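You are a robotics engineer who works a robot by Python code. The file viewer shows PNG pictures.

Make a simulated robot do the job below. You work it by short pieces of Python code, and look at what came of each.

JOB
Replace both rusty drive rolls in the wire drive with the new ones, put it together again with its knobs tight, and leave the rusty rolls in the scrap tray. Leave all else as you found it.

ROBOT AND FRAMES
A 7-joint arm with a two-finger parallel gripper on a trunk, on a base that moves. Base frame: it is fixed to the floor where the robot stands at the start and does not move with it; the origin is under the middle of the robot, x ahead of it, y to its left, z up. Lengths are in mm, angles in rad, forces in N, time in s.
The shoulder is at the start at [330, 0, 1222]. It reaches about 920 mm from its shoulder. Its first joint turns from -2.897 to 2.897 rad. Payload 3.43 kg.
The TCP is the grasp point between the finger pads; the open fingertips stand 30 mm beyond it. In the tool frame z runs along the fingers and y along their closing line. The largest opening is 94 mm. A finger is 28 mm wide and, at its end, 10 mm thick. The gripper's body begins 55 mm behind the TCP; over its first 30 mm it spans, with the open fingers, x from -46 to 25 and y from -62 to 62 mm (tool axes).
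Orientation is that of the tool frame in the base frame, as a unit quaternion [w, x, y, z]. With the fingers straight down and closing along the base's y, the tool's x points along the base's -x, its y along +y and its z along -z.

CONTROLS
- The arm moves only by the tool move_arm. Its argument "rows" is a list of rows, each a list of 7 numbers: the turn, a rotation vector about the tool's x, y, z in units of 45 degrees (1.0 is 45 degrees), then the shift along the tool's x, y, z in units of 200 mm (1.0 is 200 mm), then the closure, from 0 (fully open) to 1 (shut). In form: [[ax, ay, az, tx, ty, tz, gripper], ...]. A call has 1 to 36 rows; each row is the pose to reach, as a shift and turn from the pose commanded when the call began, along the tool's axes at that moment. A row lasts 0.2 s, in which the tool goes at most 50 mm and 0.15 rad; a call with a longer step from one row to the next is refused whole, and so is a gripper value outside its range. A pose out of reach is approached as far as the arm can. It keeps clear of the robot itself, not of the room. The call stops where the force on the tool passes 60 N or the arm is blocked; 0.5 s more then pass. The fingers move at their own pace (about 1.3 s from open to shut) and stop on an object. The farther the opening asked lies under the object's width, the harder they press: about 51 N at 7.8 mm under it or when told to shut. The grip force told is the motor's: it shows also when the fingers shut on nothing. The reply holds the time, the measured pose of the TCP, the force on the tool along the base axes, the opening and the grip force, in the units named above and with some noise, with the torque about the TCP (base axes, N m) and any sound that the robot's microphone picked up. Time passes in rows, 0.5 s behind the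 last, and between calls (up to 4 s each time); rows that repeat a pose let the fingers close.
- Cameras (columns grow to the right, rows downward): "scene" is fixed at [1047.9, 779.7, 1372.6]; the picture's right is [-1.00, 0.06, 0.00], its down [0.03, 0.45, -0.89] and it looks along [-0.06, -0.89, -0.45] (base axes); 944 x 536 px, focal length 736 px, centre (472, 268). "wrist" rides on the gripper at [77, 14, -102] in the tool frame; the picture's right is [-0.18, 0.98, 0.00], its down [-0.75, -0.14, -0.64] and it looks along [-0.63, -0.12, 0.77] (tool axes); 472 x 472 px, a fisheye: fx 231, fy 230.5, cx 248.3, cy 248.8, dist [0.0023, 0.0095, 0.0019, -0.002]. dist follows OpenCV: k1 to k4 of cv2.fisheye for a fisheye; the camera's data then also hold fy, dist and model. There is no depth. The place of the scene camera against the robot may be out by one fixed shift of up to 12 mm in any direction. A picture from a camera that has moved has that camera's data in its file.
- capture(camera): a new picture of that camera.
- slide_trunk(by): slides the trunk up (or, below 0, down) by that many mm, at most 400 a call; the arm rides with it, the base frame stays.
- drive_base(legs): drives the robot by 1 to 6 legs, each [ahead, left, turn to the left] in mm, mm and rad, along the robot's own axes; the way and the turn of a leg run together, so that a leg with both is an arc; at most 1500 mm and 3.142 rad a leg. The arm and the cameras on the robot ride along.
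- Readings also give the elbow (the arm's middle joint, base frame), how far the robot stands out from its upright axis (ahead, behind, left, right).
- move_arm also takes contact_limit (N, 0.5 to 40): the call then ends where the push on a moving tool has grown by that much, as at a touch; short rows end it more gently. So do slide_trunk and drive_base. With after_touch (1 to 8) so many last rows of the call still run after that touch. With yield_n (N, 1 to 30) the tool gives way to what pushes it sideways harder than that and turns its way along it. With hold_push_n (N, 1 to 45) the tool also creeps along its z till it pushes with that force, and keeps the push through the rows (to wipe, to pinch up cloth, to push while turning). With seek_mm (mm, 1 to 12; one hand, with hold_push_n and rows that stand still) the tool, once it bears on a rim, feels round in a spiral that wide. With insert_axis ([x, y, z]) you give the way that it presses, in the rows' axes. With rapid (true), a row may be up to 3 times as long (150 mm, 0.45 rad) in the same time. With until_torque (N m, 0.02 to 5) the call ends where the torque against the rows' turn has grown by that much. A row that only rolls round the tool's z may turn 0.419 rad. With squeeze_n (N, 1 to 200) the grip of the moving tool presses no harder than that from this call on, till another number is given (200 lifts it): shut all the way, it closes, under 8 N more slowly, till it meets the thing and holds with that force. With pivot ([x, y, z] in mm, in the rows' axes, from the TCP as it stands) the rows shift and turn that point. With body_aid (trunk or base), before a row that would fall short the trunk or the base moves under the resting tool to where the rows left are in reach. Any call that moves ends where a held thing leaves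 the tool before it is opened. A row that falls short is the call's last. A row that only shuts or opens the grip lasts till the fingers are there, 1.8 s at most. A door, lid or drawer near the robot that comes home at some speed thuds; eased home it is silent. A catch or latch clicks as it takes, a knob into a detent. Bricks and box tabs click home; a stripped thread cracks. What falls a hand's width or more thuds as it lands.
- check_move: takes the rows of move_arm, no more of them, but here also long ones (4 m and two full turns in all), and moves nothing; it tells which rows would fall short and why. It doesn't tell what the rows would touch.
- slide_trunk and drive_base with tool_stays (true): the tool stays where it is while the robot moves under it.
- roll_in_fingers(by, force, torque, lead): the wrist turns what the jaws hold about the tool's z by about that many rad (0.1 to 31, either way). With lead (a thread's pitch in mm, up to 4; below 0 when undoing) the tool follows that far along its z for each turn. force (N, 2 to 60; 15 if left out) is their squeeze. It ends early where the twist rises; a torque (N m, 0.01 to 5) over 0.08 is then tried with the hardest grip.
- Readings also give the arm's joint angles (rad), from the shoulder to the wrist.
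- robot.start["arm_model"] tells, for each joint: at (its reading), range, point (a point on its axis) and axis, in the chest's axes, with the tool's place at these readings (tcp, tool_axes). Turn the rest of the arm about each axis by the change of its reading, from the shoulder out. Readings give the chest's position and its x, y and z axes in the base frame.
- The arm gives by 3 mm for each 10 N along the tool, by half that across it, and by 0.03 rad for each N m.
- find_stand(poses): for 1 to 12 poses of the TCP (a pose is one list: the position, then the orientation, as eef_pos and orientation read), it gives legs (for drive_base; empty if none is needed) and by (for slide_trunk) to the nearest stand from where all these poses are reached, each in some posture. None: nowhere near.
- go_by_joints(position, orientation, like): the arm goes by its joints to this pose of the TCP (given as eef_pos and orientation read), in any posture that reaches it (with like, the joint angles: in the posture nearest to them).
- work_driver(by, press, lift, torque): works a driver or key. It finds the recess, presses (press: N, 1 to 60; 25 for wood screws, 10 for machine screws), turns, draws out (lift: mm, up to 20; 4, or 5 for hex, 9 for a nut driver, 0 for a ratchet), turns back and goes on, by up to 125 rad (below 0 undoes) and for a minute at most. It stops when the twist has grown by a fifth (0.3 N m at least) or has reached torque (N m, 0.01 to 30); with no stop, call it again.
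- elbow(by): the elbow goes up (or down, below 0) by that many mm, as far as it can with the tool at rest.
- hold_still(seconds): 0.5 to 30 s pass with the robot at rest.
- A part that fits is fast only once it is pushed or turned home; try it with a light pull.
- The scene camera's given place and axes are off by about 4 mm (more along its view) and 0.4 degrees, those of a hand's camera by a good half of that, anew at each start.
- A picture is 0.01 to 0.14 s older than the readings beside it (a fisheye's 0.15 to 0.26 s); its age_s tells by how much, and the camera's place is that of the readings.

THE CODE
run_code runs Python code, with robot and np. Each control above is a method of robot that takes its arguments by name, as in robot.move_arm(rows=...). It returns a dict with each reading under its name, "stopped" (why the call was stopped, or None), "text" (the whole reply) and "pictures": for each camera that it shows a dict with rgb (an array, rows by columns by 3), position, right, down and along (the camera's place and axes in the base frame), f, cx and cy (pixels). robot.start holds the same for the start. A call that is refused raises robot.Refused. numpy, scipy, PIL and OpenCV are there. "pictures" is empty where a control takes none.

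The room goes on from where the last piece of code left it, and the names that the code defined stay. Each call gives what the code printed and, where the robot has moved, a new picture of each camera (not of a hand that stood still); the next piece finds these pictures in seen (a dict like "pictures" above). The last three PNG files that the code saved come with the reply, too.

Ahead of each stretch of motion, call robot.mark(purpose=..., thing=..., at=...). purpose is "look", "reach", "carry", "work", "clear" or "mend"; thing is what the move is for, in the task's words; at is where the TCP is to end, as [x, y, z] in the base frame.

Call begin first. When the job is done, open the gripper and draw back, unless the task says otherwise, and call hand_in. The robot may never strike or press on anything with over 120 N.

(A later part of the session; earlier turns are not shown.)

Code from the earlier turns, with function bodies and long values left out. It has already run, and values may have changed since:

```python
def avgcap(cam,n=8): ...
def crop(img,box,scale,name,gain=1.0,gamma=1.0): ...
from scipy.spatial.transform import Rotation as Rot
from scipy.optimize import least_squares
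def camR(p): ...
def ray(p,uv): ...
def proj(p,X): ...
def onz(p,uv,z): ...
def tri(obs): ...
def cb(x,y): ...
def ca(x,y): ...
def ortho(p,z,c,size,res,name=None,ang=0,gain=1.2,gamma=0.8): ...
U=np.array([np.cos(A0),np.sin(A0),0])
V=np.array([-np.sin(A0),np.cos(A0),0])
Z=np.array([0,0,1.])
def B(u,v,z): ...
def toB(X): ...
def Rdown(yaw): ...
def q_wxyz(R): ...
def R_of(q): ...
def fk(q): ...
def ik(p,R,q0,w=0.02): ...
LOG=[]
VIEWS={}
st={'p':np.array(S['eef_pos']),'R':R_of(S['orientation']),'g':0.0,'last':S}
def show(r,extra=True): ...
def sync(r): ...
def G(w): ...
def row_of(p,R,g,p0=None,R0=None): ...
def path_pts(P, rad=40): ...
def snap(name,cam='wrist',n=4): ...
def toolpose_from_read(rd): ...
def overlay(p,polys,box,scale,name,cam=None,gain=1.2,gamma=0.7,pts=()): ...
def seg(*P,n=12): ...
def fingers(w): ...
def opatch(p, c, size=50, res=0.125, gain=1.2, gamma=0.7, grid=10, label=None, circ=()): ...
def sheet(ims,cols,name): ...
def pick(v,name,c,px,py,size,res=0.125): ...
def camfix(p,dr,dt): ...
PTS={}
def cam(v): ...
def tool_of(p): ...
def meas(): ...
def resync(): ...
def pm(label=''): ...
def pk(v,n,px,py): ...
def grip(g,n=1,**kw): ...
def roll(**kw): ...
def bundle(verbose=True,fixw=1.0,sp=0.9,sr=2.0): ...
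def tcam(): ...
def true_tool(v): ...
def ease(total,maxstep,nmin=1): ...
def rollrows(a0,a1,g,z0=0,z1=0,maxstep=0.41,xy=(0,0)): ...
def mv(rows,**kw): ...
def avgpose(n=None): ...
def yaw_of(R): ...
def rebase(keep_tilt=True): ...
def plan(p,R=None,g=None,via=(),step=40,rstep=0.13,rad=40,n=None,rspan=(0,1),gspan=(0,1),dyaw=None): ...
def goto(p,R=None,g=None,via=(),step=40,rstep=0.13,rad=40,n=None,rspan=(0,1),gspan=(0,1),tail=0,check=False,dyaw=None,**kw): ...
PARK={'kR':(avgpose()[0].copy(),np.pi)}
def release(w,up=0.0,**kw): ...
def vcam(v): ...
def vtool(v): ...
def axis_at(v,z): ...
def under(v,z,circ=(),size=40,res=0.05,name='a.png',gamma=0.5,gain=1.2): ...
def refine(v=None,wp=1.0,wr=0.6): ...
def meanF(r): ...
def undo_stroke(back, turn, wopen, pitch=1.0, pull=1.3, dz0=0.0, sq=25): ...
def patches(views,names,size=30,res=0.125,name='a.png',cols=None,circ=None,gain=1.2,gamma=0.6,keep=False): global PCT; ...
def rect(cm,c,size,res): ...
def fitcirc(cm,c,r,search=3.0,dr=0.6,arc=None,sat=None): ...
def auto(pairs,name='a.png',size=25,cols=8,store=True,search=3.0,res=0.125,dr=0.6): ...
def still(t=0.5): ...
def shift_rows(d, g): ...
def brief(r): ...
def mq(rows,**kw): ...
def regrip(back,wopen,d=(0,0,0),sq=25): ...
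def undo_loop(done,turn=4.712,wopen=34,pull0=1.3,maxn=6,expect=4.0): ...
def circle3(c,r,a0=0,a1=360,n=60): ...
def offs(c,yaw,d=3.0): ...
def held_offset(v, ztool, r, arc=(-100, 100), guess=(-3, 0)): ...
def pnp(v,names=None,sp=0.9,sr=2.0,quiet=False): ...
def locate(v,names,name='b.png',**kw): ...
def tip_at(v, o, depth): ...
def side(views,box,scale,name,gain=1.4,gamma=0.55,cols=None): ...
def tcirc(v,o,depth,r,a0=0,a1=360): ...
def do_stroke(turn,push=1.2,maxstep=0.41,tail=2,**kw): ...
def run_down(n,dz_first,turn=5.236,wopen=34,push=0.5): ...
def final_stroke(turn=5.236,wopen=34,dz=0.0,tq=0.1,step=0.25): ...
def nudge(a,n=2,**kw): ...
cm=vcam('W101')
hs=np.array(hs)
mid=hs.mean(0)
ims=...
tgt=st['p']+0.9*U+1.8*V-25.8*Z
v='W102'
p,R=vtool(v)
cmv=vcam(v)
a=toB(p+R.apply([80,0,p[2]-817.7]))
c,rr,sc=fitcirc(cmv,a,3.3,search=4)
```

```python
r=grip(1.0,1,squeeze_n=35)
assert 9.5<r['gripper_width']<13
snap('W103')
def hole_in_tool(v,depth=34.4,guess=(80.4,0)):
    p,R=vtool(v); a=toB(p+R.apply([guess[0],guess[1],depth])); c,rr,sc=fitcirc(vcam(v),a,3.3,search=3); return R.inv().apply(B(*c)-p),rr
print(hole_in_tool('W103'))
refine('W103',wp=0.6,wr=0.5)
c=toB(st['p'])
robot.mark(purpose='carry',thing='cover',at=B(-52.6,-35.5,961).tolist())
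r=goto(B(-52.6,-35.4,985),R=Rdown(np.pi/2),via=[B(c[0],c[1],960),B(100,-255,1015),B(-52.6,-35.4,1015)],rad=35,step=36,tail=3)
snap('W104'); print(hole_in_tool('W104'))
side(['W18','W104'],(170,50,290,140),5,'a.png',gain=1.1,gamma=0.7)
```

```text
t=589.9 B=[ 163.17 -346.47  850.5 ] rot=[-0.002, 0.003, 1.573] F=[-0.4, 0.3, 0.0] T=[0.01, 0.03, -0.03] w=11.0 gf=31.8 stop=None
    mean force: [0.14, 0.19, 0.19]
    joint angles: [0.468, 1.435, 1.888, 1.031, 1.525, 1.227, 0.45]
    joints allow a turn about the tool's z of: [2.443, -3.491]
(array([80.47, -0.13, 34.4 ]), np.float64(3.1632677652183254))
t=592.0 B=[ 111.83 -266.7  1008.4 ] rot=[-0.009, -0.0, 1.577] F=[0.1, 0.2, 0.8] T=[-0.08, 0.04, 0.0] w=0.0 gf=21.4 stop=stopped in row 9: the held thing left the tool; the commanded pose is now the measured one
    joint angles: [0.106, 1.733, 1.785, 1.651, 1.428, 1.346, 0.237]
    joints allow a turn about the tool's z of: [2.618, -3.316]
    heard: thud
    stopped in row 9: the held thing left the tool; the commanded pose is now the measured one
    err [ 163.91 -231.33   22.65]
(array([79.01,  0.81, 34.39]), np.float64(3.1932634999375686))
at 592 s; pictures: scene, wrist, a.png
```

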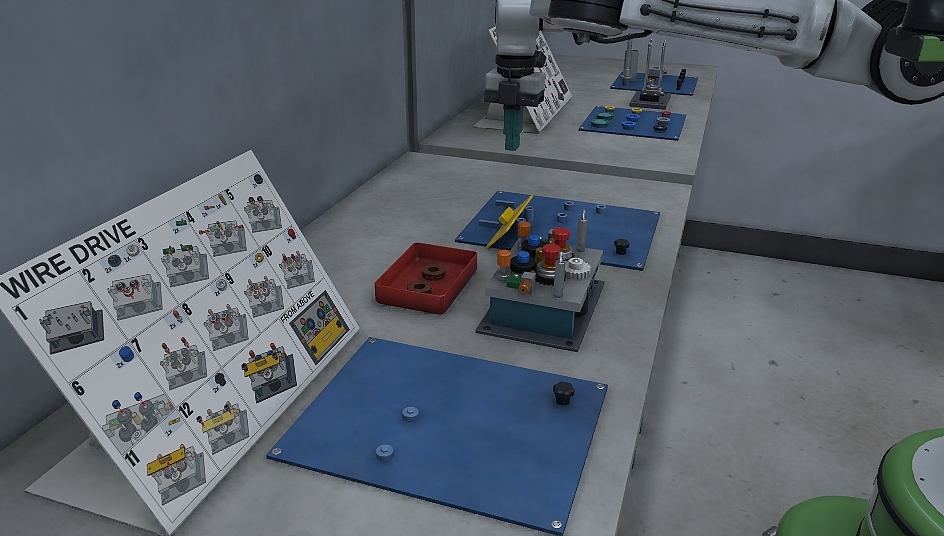

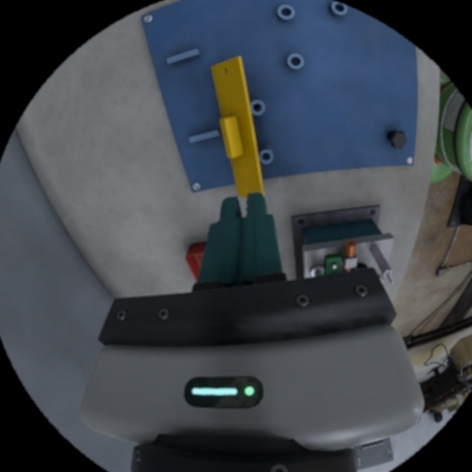

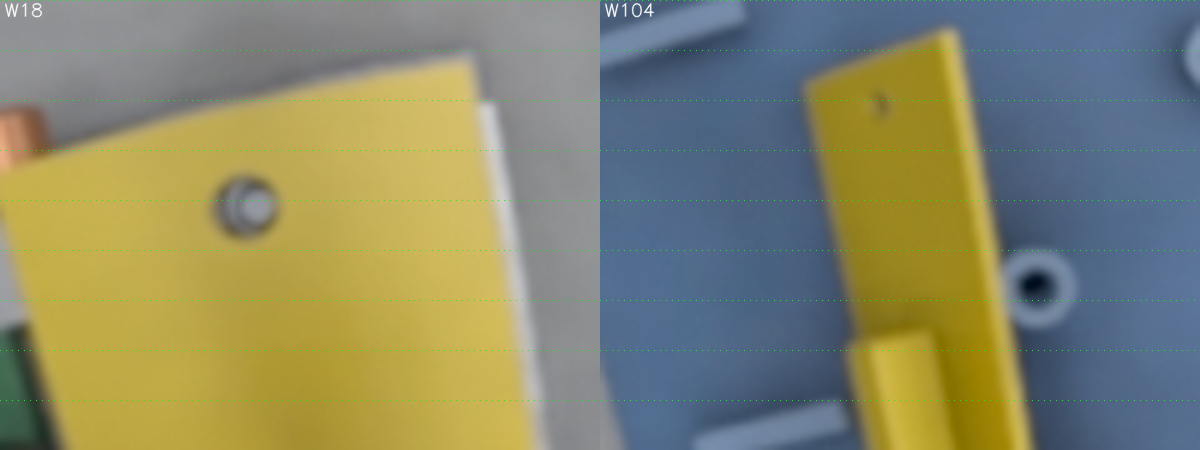

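```python
snap('W105',n=8); snap('P105','scene',n=8)
side(['W105'],(185,40,305,300),4.5,'a.png',gain=1.5,gamma=0.6)
im=overlay(VIEWS['P105'],[],(445,170,585,270),8,'b.png',gain=1.3,gamma=0.7)
im=overlay(VIEWS['P105'],[],(485,95,540,160),12,'c.png',gain=1.6,gamma=0.6)
print(toB(PTS['t1']),toB(PTS['t2']),toB(PTS['s1']),toB(PTS['s2']),toB(PTS['s3']),toB(PTS['m1']),toB(PTS['m2']))
```

```text
[  88.62 -320.05  844.02] [  88.55 -260.27  843.83] [ -30.83 -439.96  818.18] [  33.99 -370.22  817.98] [  33.83 -434.69  818.36] [-135.86 -476.74  803.77] [-137.02 -225.2   804.99]
at 592 s; pictures: a.png, b.png, c.png
```

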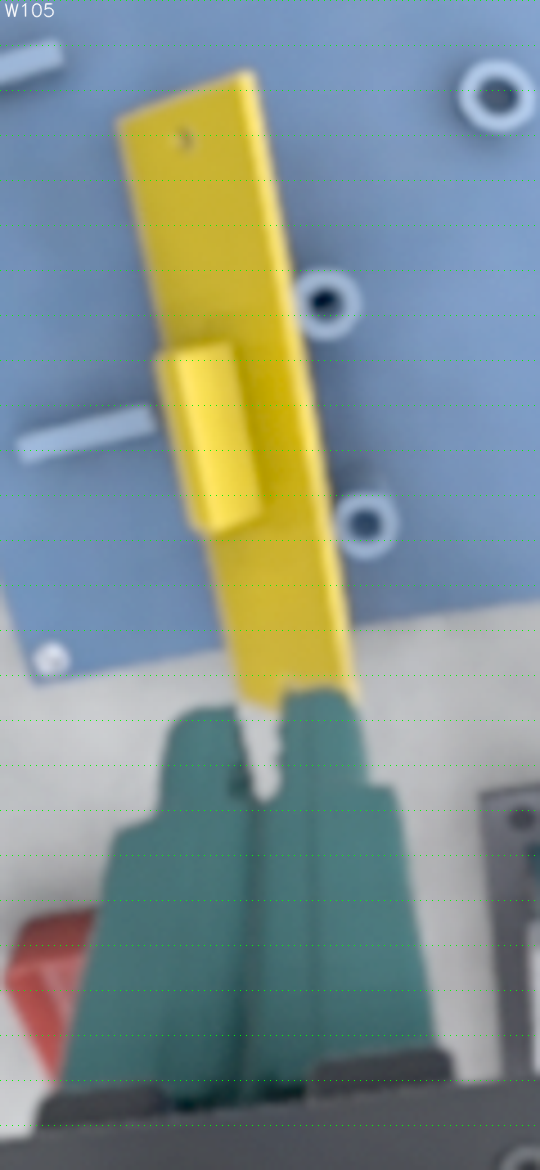

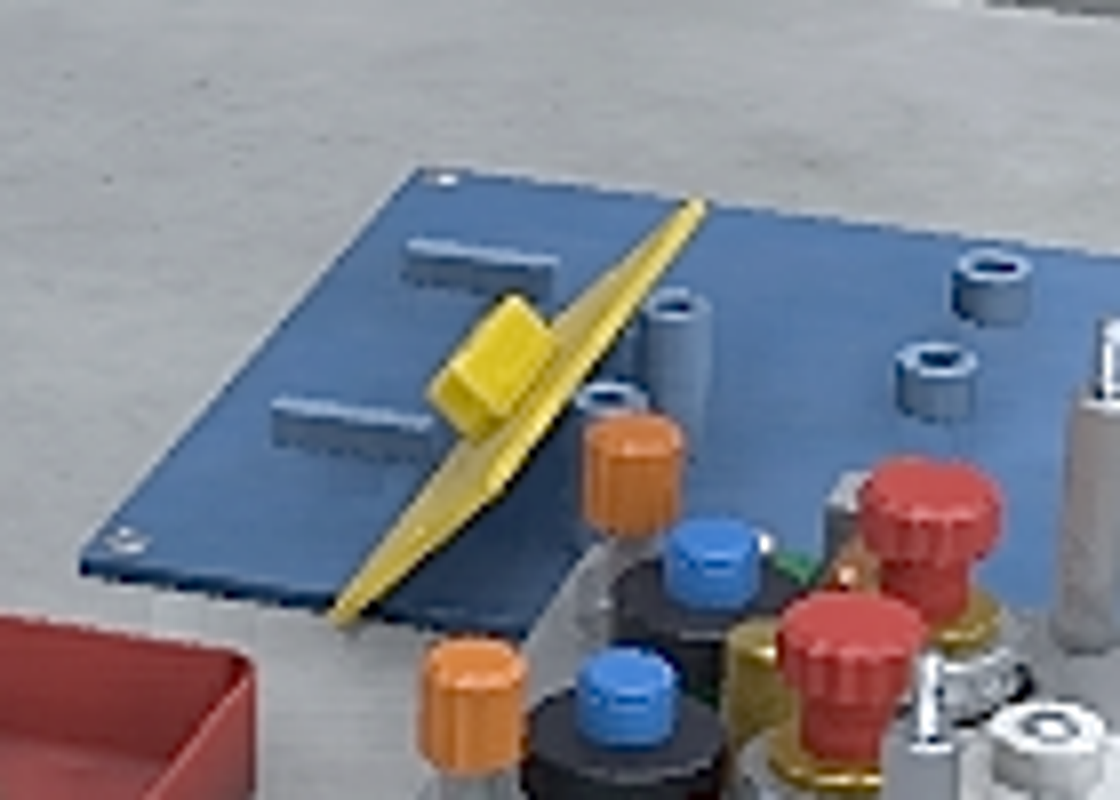

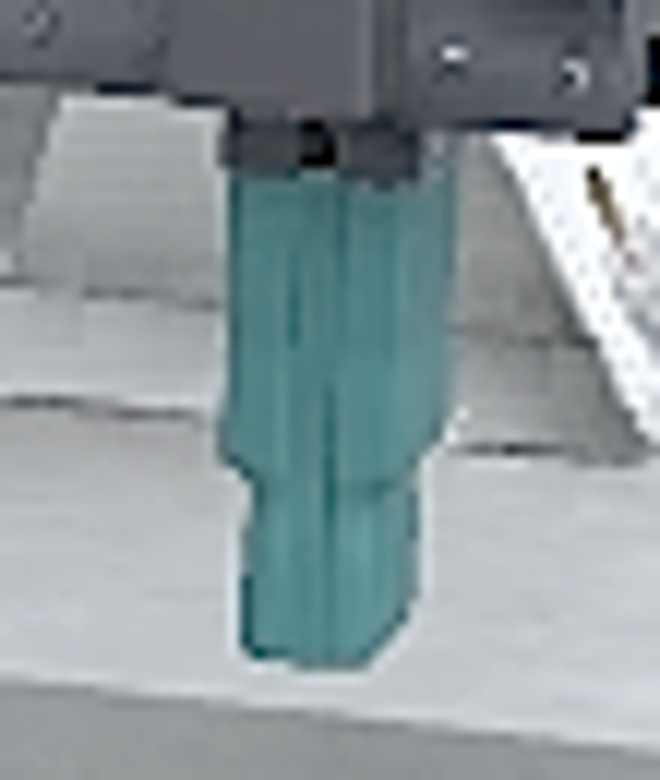

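```python
tp,R=locate('W105','s2 s3 t1 t2 m2',name='b.png')
cw=vcam('W105'); cs=vcam('P105')
print([toB(PTS[k]) for k in('c1','c2','c3','c4')])
# cover frame: x = width (+u when flat), y = length (+v), z = normal; origin top-face centre
def cpts(d):
    W,L,T,hw,hl,hh=d
    return dict(fl=(W/2,-L/2,0),fu=(-W/2,-L/2,0),fub=(-W/2,-L/2,-T),nl=(W/2,L/2,0),nu=(-W/2,L/2,0),nub=(-W/2,L/2,-T),hole=(0,-80,0),
      hbfu=(-hw/2,-hl/2,0),htfu=(-hw/2,-hl/2,hh),htfl=(hw/2,-hl/2,hh),hbnu=(-hw/2,hl/2,0),htnu=(-hw/2,hl/2,hh),htnl=(hw/2,hl/2,hh),hbnl=(hw/2,hl/2,0))
ow={'fl':(116,120),'fu':(238,73),'fub':(254,71),'hole':(183,138),'nl':(243,705),'hbfu':(232,343),'htfu':(176,347),'htfl':(155,352),'hbnu':(265,513),'htnu':(215,535),'htnl':(192,527)}
os_={'fu':(692,198),'nu':(492,480),'nl':(331,618),'htfu':(512,296),'htnu':(440,372),'htnl':(428,398),'hbnu':(503,418),'hbfu':(557,345),'hbnl':(475,440)}
MB=np.c_[U,V,Z]
def cover_pose(x): return B(*x[:3]),Rot.from_matrix(MB)*Rot.from_euler('ZXY',x[3:6])
def f(x):
    p,Rc=cover_pose(x); P=cpts(x[6:]); e=[]
    for k,uv in ow.items(): e+=list((proj(cw,p+Rc.apply(P[k]))-(np.array(uv)/4.5+(185,40)))/0.6)
    for k,uv in os_.items(): e+=list((proj(cs,p+Rc.apply(P[k]))-(np.array(uv)/8+(445,170)))/0.8)
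    e+=list((x[6:]-[55.5,186.5,3.6,11.8,48,17])/[0.5,0.7,0.4,0.4,2,2])
    return np.array(e)
s=least_squares(f,[115,-295,830,0,0,0.95,55.5,186.5,3.6,11.8,48,17],loss='soft_l1'); XC=s.x; print(np.round(XC,3).tolist(),np.abs(s.fun).max())
def cover_polys(p,Rc,d):
    W,L,T,hw,hl,hh=d; out=[]
    for z,w,l in((0,W,L),(-T,W,L),(0,hw,hl),(hh,hw,hl)):
        c=np.array([(w/2,-l/2,z),(w/2,l/2,z),(-w/2,l/2,z),(-w/2,-l/2,z),(w/2,-l/2,z)])
        c=np.vstack([np.linspace(c[i],c[i+1],12) for i in range(4)]); out.append(p+Rc.apply(c))
    return out
pc,Rc=cover_pose(XC)
for k,vv in cpts(XC[6:]).items(): print(k,toB(pc+Rc.apply(vv)))
overlay(VIEWS['W105'],cover_polys(pc,Rc,XC[6:]),(185,40,305,215),6,'a.png',cam=cw)
overlay(VIEWS['P105'],cover_polys(pc,Rc,XC[6:]),(465,180,555,260),11,'c.png',cam=cs)
```

```text
W105 TCP [ 108.77 -265.62 1008.93] [-0.0069, -0.0012, 1.5717] res {'s2': 0.3, 's3': 0.8, 't1': 0.3, 't2': 0.5, 'm2': 0.7}
[array([ -79.73, -128.52,  926.84]), array([ -23.8, -129.8,  925. ]), array([-25.02,  57.75, 926.81]), array([-79.84,  57.06, 926.84])]
[117.248, -289.68, 827.493, -0.018, 0.019, 0.882, 55.449, 185.758, 3.771, 11.41, 49.46, 17.502] 2.7817414287271447
fl [ 133.23 -382.43  804.3 ]
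fu [  97.98 -382.63  847.09]
fub [  95.07 -382.53  844.7 ]
nl [ 136.52 -196.73  807.89]
nu [ 101.26 -196.94  850.69]
nub [  98.35 -196.84  848.29]
hole [ 115.83 -369.65  825.95]
hbfu [ 113.18 -314.42  831.42]
htfu [ 126.69 -314.88  842.54]
htfl [ 133.94 -314.83  833.74]
hbnu [ 114.06 -264.98  832.37]
htnu [ 127.56 -265.43  843.5 ]
htnl [ 134.82 -265.39  834.69]
hbnl [ 121.31 -264.94  823.57]
at 592 s; pictures: b.png, a.png, c.png
```

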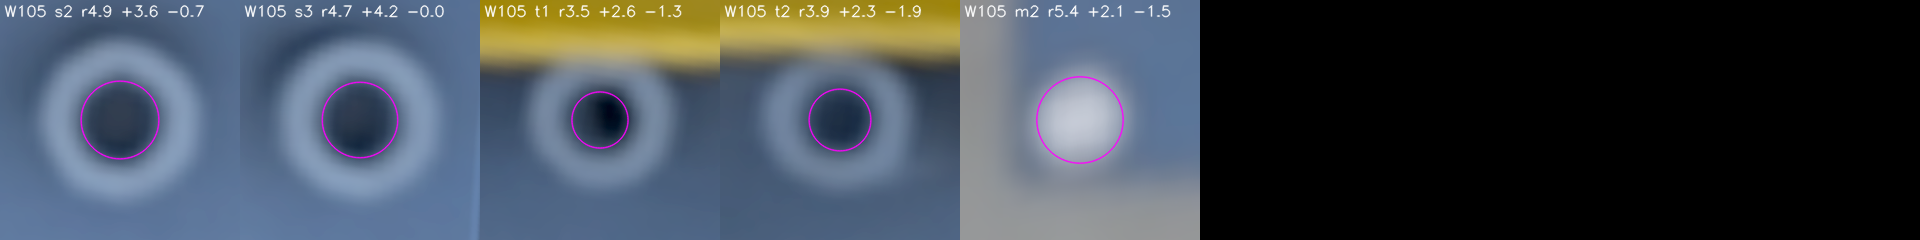

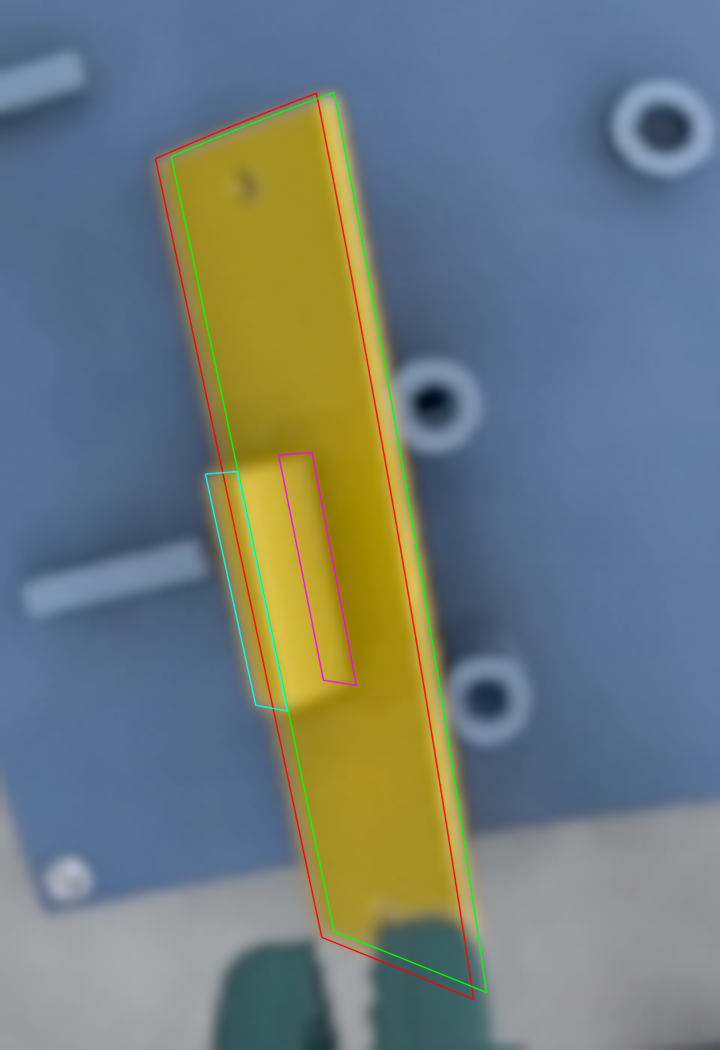

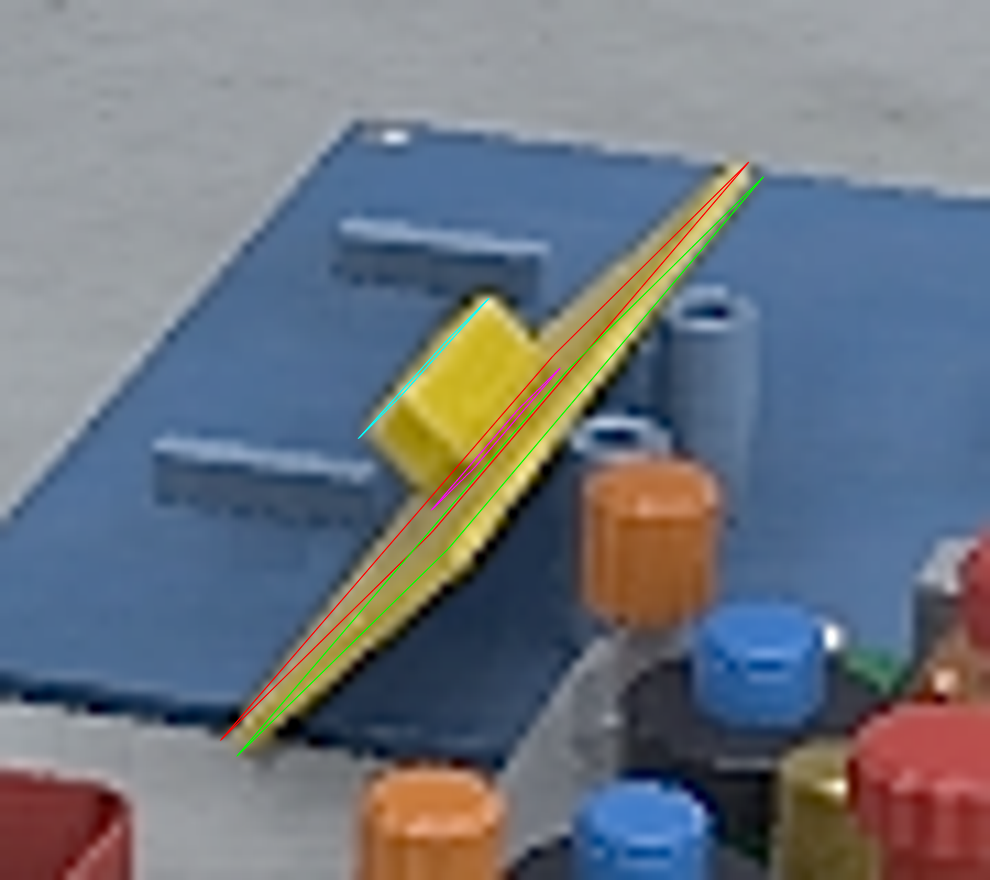

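```python
def f(x):
    p,Rc=cover_pose(x); P=cpts(x[6:12]); e=[]; W,L,T=x[6:9]
    for k,uv in ow.items(): e+=list((proj(cw,p+Rc.apply(P[k]))-(np.array(uv)/4.5+(185,40)))/0.6)
    for k,uv in os_.items(): e+=list((proj(cs,p+Rc.apply(P[k]))+x[12:14]-(np.array(uv)/8+(445,170)))/0.6)
    e+=list((x[6:12]-[55.5,186.5,3.6,11.8,49,17])/[0.5,0.7,0.4,0.4,2,2]); e+=list(x[12:14]/1.5)
    for y in(-90,60): e.append(((p+Rc.apply([W/2,y,-T]))[2]-805.3)/0.3)
    return np.array(e)
s=least_squares(f,np.r_[XC,0,0],loss='soft_l1'); XC2=s.x; print(np.round(XC2,3).tolist(),np.abs(s.fun).max())
pc,Rc=cover_pose(XC2); DC=XC2[6:12]
for k,vv in cpts(DC).items(): print(k,toB(pc+Rc.apply(vv)))
overlay(VIEWS['W105'],cover_polys(pc,Rc,DC),(185,40,305,215),6,'a.png',cam=cw)
overlay(VIEWS['P105'],cover_polys(pc,Rc,DC),(465,180,555,260),11,'c.png',cam=cs)
def end_grip(pc,Rc,rel,cx=5.5,gap=2.0,back=0):
    # hand leans by rel from the cover's normal towards its -x edge; camera on the +x side
    h=np.array([-np.sin(rel),0,np.cos(rel)]); w=np.array([np.cos(rel),0,np.sin(rel)])
    c=np.array([cx,0,gap+14*np.sin(rel)]); M=np.c_[w,np.cross(-h,w),-h]
    return pc+Rc.apply(c+(30+back)*h), Rc*Rot.from_matrix(M)
p,R=avgpose(); st['p']=p; st['R']=Rdown(np.pi/2); print(toB(p))
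for rel in (20,25,30,35):
    pg,Rg=end_grip(pc,Rc,np.radians(rel))
    rows,_,_=plan(pg,Rg,G(70),step=40)
    print(rel,toB(pg),np.round(MB.T@Rg.as_matrix(),2).tolist(),robot.check_move(rows=rows)['text'])
```

```text
[117.025, -289.848, 828.903, -0.017, 0.001, 0.878, 55.195, 184.905, 3.708, 11.141, 49.142, 17.521, -0.297, 0.531] 3.912693278101737
fl [ 133.06 -382.56  807.55]
fu [  97.83 -382.01  850.03]
fub [  94.98 -381.96  847.67]
nl [ 136.22 -197.69  807.77]
nu [ 100.99 -197.13  850.25]
nub [  98.13 -197.08  847.89]
hole [ 115.66 -369.84  828.81]
hbfu [ 113.05 -314.36  833.16]
htfu [ 126.53 -314.6   844.35]
htfl [ 133.64 -314.72  835.77]
hbnu [ 113.89 -265.23  833.22]
htnu [ 127.37 -265.47  844.4 ]
htnl [ 134.48 -265.58  835.83]
hbnl [ 121.   -265.34  824.64]
[ 111.31 -266.73 1007.65]
20 [ 140.9  -290.29  854.9 ] [[0.86, -0.02, -0.5], [-0.01, -1.0, 0.01], [-0.5, -0.0, -0.86]] would fall short: row 12, 13, 14, 15 (row 12: the arm is stretched; short by 4.0 mm and 0.035 rad; the last pose is in reach with the trunk moved by -150.0 mm; with body_aid the robot looks for a place from which the rows are in reach)
25 [ 139.46 -290.26  856.84] [[0.9, -0.02, -0.43], [-0.01, -1.0, 0.01], [-0.43, -0.0, -0.9]] would fall short: row 14, 15 (row 14: the arm is stretched; short by 4.0 mm and 0.035 rad; the last pose is in reach with the trunk moved by -50.0 mm; with body_aid the robot looks for a place from which the rows are in reach)
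30 [ 137.88 -290.24  858.55] [[0.94, -0.02, -0.35], [-0.02, -1.0, 0.01], [-0.35, -0.0, -0.94]] every row is in reach
35 [ 136.18 -290.21  860.01] [[0.96, -0.02, -0.26], [-0.02, -1.0, 0.01], [-0.26, -0.0, -0.96]] every row is in reach
at 592 s; pictures: scene, wrist, a.png, c.png
```

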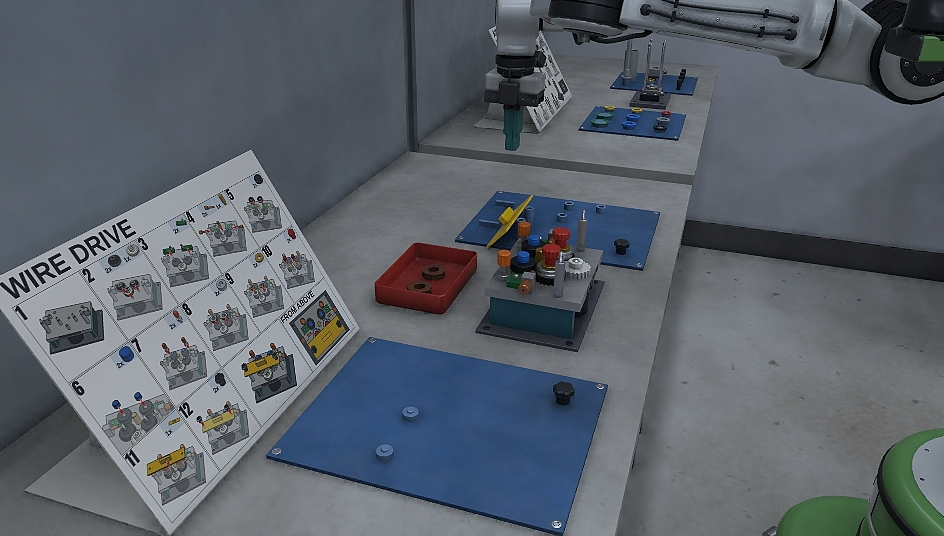

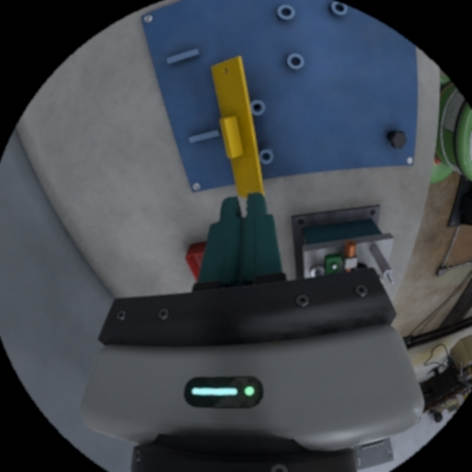

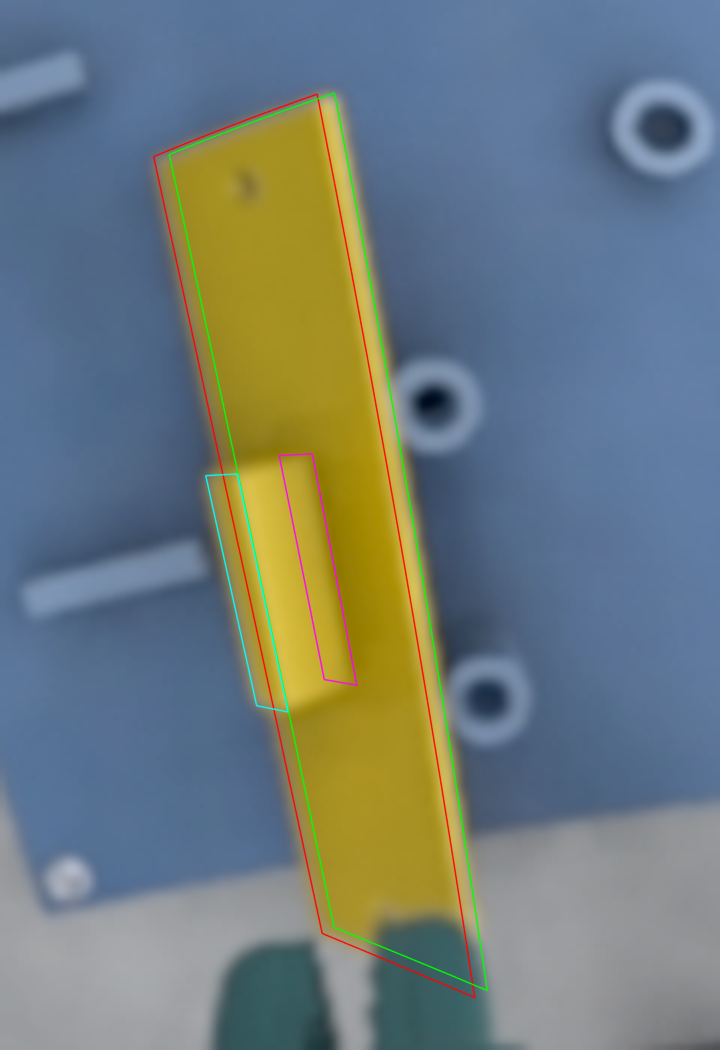

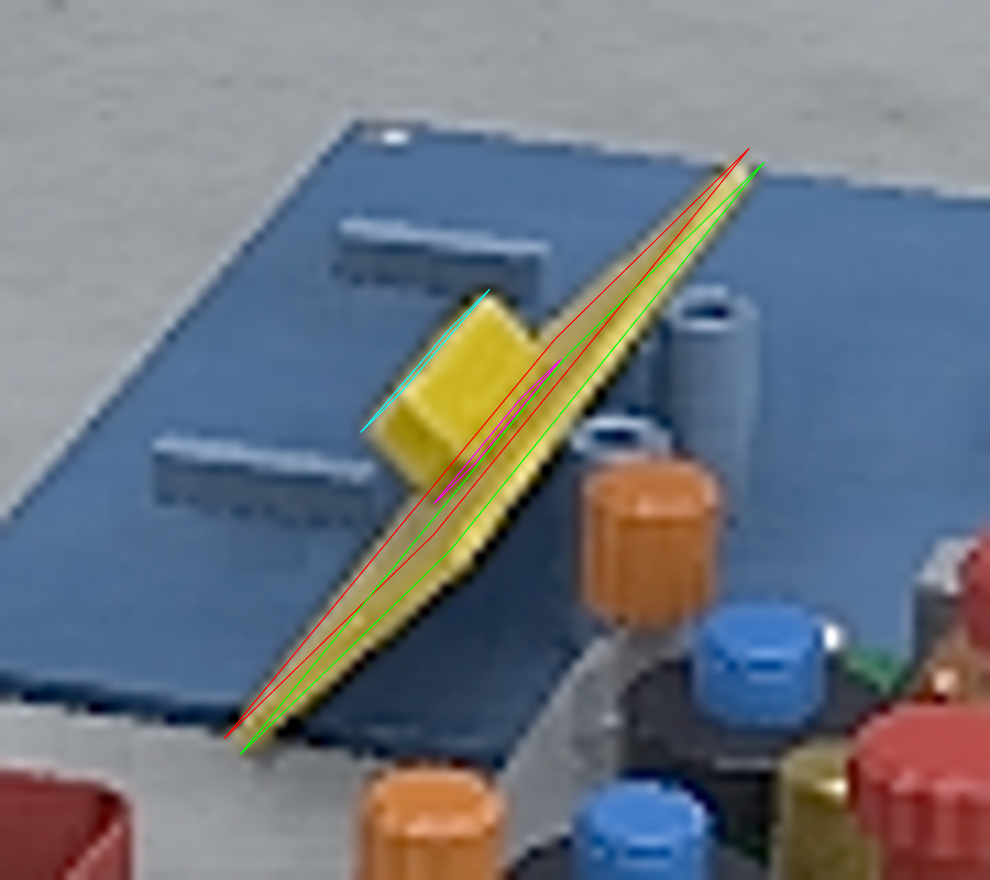

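```python
def scene_ray(c,uv,z):
    d=np.array(c['along'])+np.array(c['right'])*(uv[0]-c['cx'])/c['f']+np.array(c['down'])*(uv[1]-c['cy'])/c['f']; p=np.array(c['position'])
    return toB(p+d*(z-p[2])/d[2])
for uv in [(410,153),(330,215),(290,245)]: print(scene_ray(cs,uv,802))
REL=np.radians(31)
pg,Rg=end_grip(pc,Rc,REL,cx=7,back=32)
rows,_,_=plan(pg,Rg,G(68),step=40); print(toB(pg),len(rows),robot.check_move(rows=rows)['text'])
pT=B(-52.65,-36.1,926.7); RT=Rot.from_matrix(MB)
pq,Rq=end_grip(pT,RT,REL,cx=7); print(toB(pq))
print(robot.find_stand(poses=[list(pq)+list(np.roll(Rq.as_quat(),1))])['text'])
rows,_,_=plan(pq,Rq,1.0,step=40); print(robot.check_move(rows=rows)['text'])
```

```text
[ 490.1  -667.25  802.  ]
[ 482.22 -245.87  802.  ]
[481.63 -94.81 802.  ]
[ 149.09 -290.47  887.9 ] 15 every row is in reach
[-61.1  -36.1  961.63]
legs: []
by: 0.0
would fall short: row 13, 14, 15 (row 13: the arm would meet the robot's body; short by 19.0 mm and 0.105 rad; another posture of the arm reaches the last pose; with body_aid the robot looks for a place from which the rows are in reach)
at 592 s; pictures: scene, wrist
```

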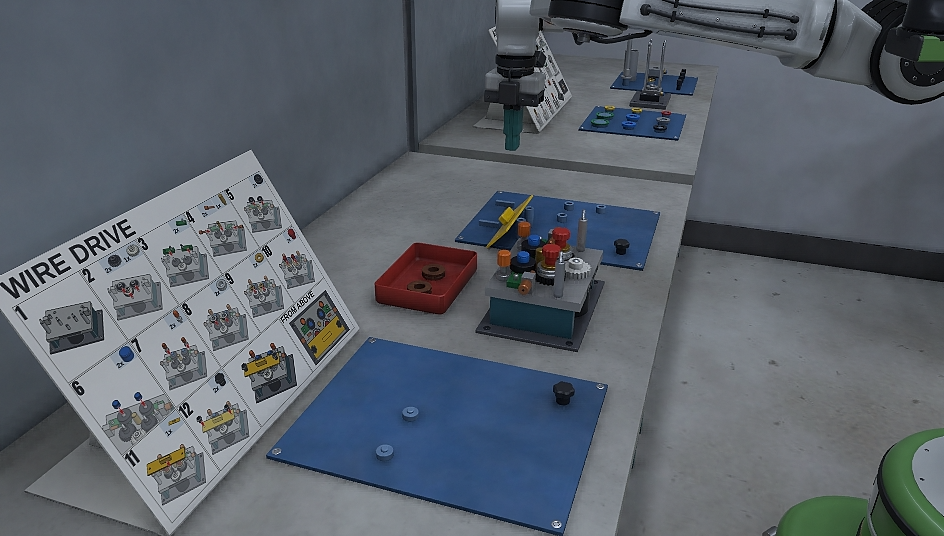

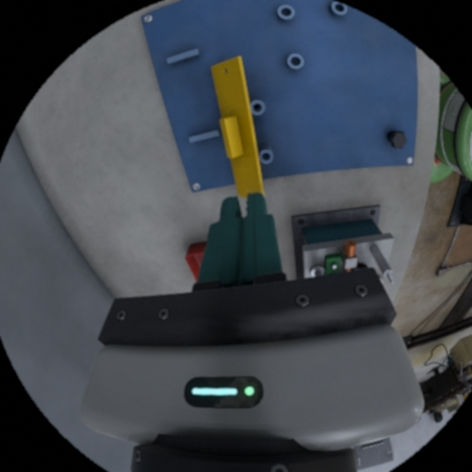

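```python
t0=VIEWS['W16']['read']['clock']; t1=VIEWS['W20']['read']['clock']
for l in LOG:
    if t0-1<l['clock']<t1+1 or l['clock']>586: print(l['clock'],l['gripper_width'],l['finger_force'],toB(l['eef_pos']),l['ft_force'],l['torque'],l['joint angles'],str(l['stopped'])[:40])
print([(v,VIEWS[v]['read']['clock'],VIEWS[v]['read']['gripper_width'],VIEWS[v]['read']['finger_force']) for v in ['W16','W17','W18','W19','W20','W102','W103']])
side(['W17','W18','W19','W103'],(150,40,330,300),2.6,'a.png',gain=1.2,gamma=0.7)
side(['W17','W19','W103'],(210,165,280,245),7,'b.png',gain=1.2,gamma=0.8)
```

```text
223.4 28.3 0.0 [-52.46 -35.26 962.2 ] [0.7, -0.2, 0.5] [0.02, 0.0, -0.02] [-0.709, 1.395, 1.676, 2.426, 1.763, 1.634, 0.25] None
223.8 23.5 0.0 [-52.5  -35.17 962.  ] [-0.8, -0.3, 0.2] [0.04, -0.03, 0.02] [-0.71, 1.393, 1.681, 2.431, 1.775, 1.634, 0.237] None
226.7 11.1 32.8 [-52.56 -36.06 983.8 ] [-0.2, -0.1, -1.0] [0.0, -0.02, -0.02] [-0.705, 1.428, 1.616, 2.442, 1.703, 1.649, 0.227] None
230.3 11.1 32.4 [ 160.83 -346.04  860.5 ] [-0.7, -0.7, 0.0] [0.0, 0.02, 0.02] [0.426, 1.319, 1.628, 1.072, 1.773, 1.4, 0.438] None
231.8 11.1 33.1 [ 162.14 -347.88  851.  ] [-0.3, -0.3, -1.1] [0.0, 0.0, 0.0] [0.44, 1.309, 1.634, 1.044, 1.775, 1.384, 0.45] stopped in row 5: the force on the tool 
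232.6 28.1 0.1 [ 162.36 -347.9   850.6 ] [0.3, 0.4, 0.1] [0.02, -0.01, 0.01] [0.442, 1.309, 1.634, 1.04, 1.775, 1.384, 0.452] None
586.9 35.5 0.1 [ 163.08 -349.87  877.8 ] [-0.4, 0.3, -0.5] [0.04, -0.01, -0.01] [0.454, 1.477, 1.871, 1.073, 1.506, 1.26, 0.433] None
588.9 25.6 0.0 [ 164.17 -347.03  851.9 ] [-0.4, 0.1, -0.4] [0.01, 0.01, -0.01] [0.473, 1.433, 1.885, 1.018, 1.52, 1.23, 0.461] None
592.0 0.0 21.4 [ 111.83 -266.7  1008.4 ] [0.1, 0.2, 0.8] [-0.08, 0.04, 0.0] [0.106, 1.733, 1.785, 1.651, 1.428, 1.346, 0.237] stopped in row 9: the held thing left th
[('W16', 223.4, 28.3, 0.0), ('W17', 224.8, 11.1, 32.7), ('W18', 226.7, 11.1, 32.8), ('W19', 231.8, 11.1, 33.1), ('W20', 232.6, 28.1, 0.1), ('W102', 588.9, 25.6, 0.0), ('W103', 589.9, 11.0, 31.8)]
at 592 s; pictures: a.png, b.png
```

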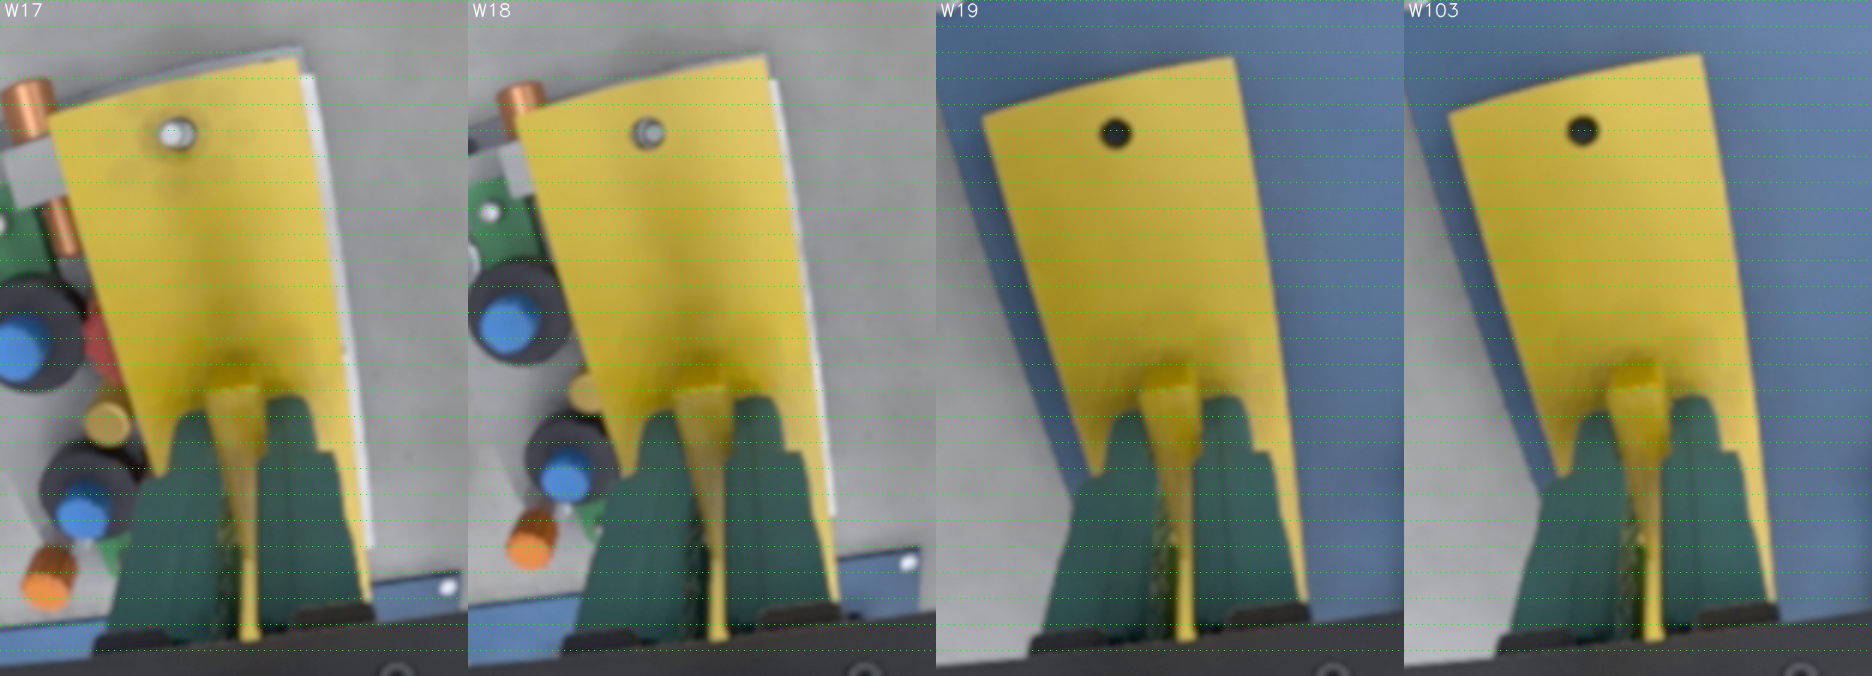

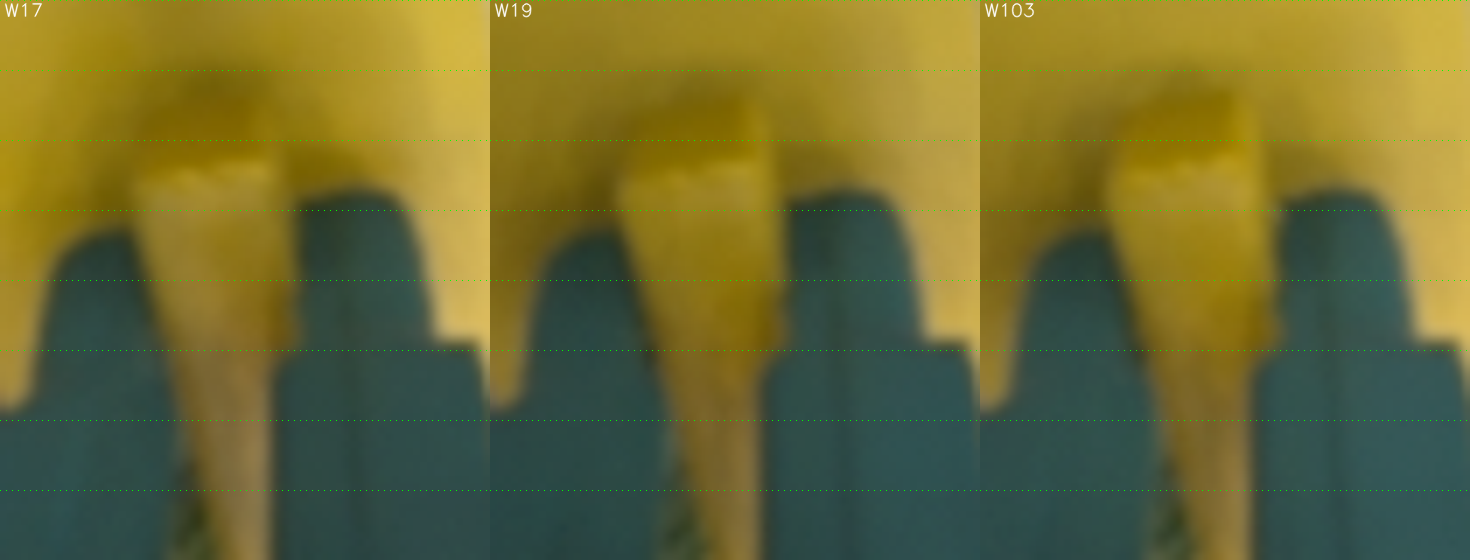

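```python
REL=np.radians(31)
pg,Rg=end_grip(pc,Rc,REL,cx=7,back=32)
robot.mark(purpose='mend',thing='cover (pick it up again)',at=end_grip(pc,Rc,REL,cx=7)[0].tolist())
r=goto(pg,R=Rg,g=G(68),gspan=(0,0.01),rspan=(0,0.9),step=25,tail=3)
snap('W106',n=6)
overlay(VIEWS['W106'],cover_polys(pc,Rc,DC),(80,60,420,300),4,'a.png',cam=vcam('W106'))
```

```text
t=596.0 B=[ 152.28 -292.93  885.1 ] rot=[0.473, -0.197, 3.079] F=[-0.6, 0.7, 0.2] T=[-0.01, -0.02, 0.03] w=68.0 gf=0.0 stop=None
    mean force: [-0.06, 0.07, 0.15]
    joint angles: [0.51, 1.468, 1.869, 0.728, 1.173, 1.525, -0.777]
    joints allow a turn about the tool's z of: [3.84, -2.269]
    err [ 2.55 -3.45 -2.01]
at 596 s; pictures: scene, wrist, a.png
```

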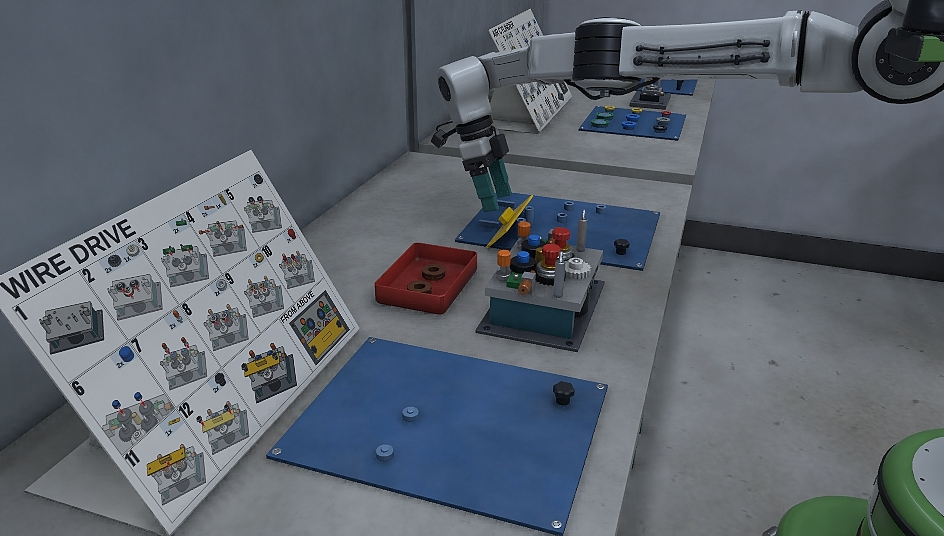

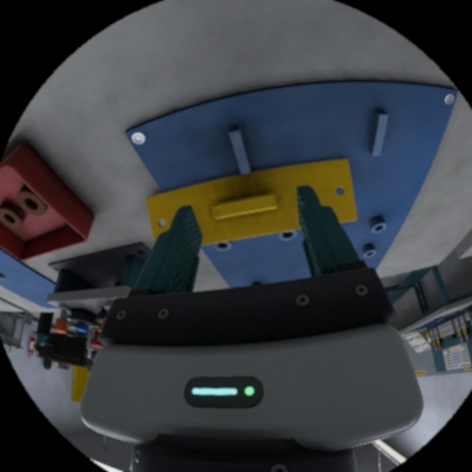

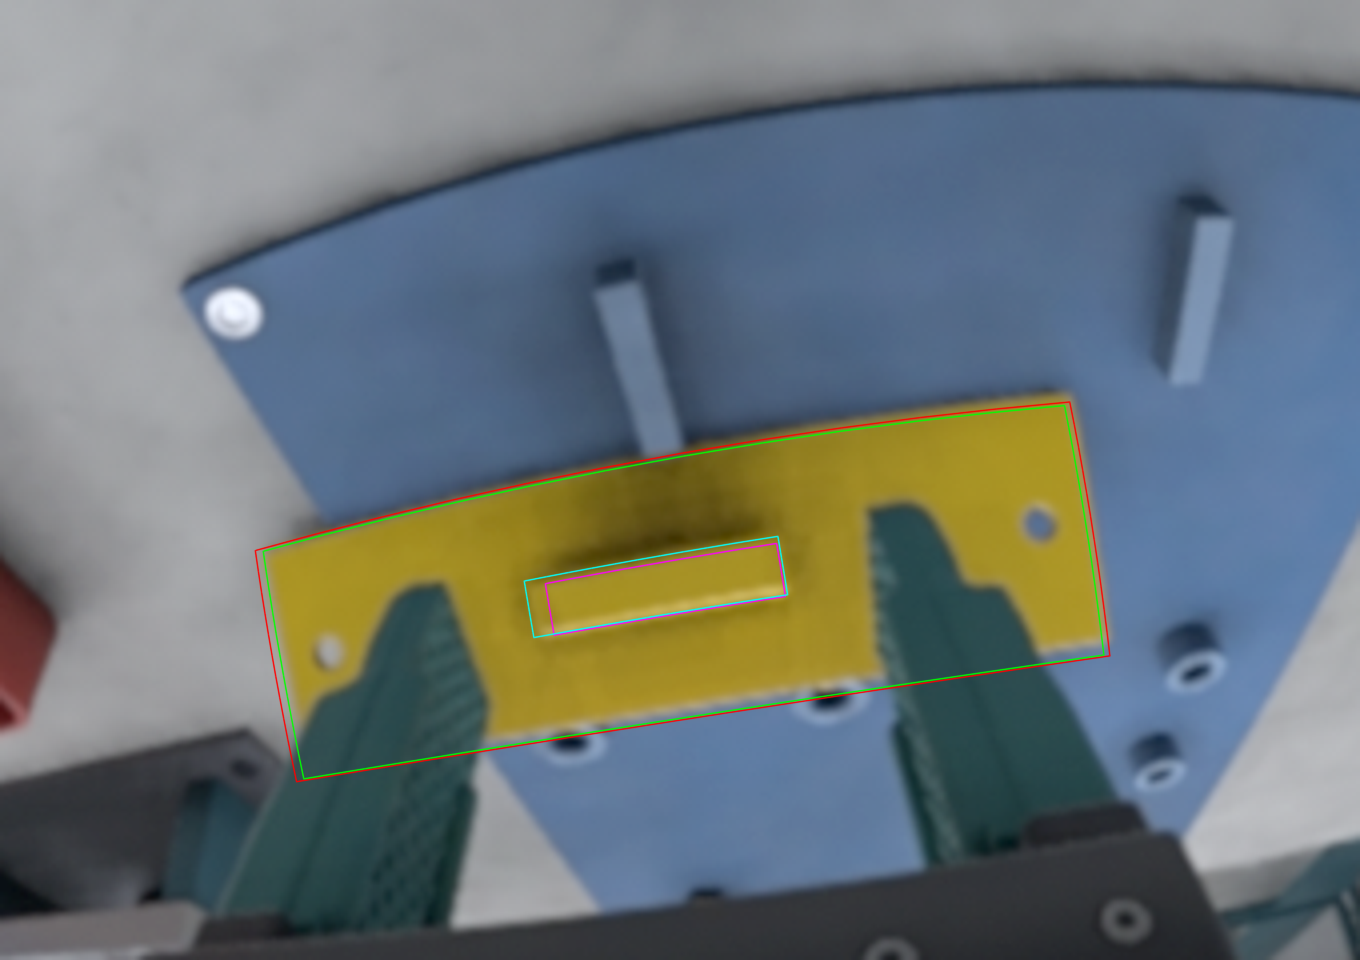

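```python
c6=vcam('W106')
o6={'hole':(1040,524),'hole2':(329,652),'nl':(262,549),'fl':(1070,392),'fu':(1102,641),'htnu':(541,637),'htfu':(787,595)}
def cpts2(d):
    P=cpts(d); P['hole2']=(0,79.9,0); P['hole']=(0,-79.9,0); return P
def f(x):
    p,Rc=cover_pose(x); P=cpts2(x[6:12]); e=[]; W,L,T=x[6:9]
    for k,uv in ow.items(): e+=list((proj(cw,p+Rc.apply(P[k]))-(np.array(uv)/4.5+(185,40)))/0.7)
    for k,uv in o6.items(): e+=list((proj(c6,p+Rc.apply(P[k])+x[12:15])-(np.array(uv)/4+(80,60)))/(0.3 if 'hole' in k else 0.6))
    e+=list((x[6:12]-[55.5,186,3.6,11.8,49,17])/[0.5,0.7,0.4,0.4,2,2]); e+=list(x[12:15]/1.5)
    for y in(-90,60): e.append(((p+Rc.apply([W/2,y,-T]))[2]-805.3)/0.4)
    return np.array(e)
s=least_squares(f,np.r_[XC2[:12],0,0,0],loss='soft_l1'); XC3=s.x; print(np.round(XC3,3).tolist(),np.abs(s.fun).max())
pc,Rc=cover_pose(XC3); DC=XC3[6:12]; pc6=pc+XC3[12:15]
for k,vv in cpts2(DC).items(): print(k,toB(pc+Rc.apply(vv)))
overlay(VIEWS['W106'],cover_polys(pc6,Rc,DC),(130,140,370,270),5.5,'a.png',cam=c6)
overlay(VIEWS['W105'],cover_polys(pc,Rc,DC),(185,40,305,215),5,'b.png',cam=cw)
p,R=vtool('W106'); pg,Rg=end_grip(pc6,Rc,REL,cx=7,gap=2.5)
print('move in tool',R.inv().apply(pg-p),'rot',(R.inv()*Rg).as_rotvec().round(4).tolist())
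```

```text
[116.775, -290.009, 827.964, -0.006, 0.004, 0.825, 54.993, 184.644, 3.654, 11.692, 48.813, 18.544, -0.916, -0.503, -1.599] 2.7967107024654023
fl [ 134.91 -382.35  807.39]
fu [  97.6  -382.3   847.79]
fub [  94.92 -382.28  845.32]
nl [ 135.95 -197.71  808.13]
nu [  98.64 -197.66  848.54]
nub [  95.96 -197.64  846.06]
hole [ 116.32 -369.91  827.64]
hbfu [ 112.67 -314.41  832.16]
htfu [ 126.3  -314.54  844.74]
htfl [ 134.23 -314.55  836.15]
hbnu [ 112.95 -265.6   832.36]
htnu [ 126.57 -265.72  844.94]
htnl [ 134.5  -265.74  836.35]
hbnl [ 120.88 -265.61  823.77]
hole2 [ 117.23 -210.11  828.28]
move in tool [-4.96 -2.68 32.65] rot [0.0041, 0.046, -0.0179]
at 596 s; pictures: a.png, b.png
```

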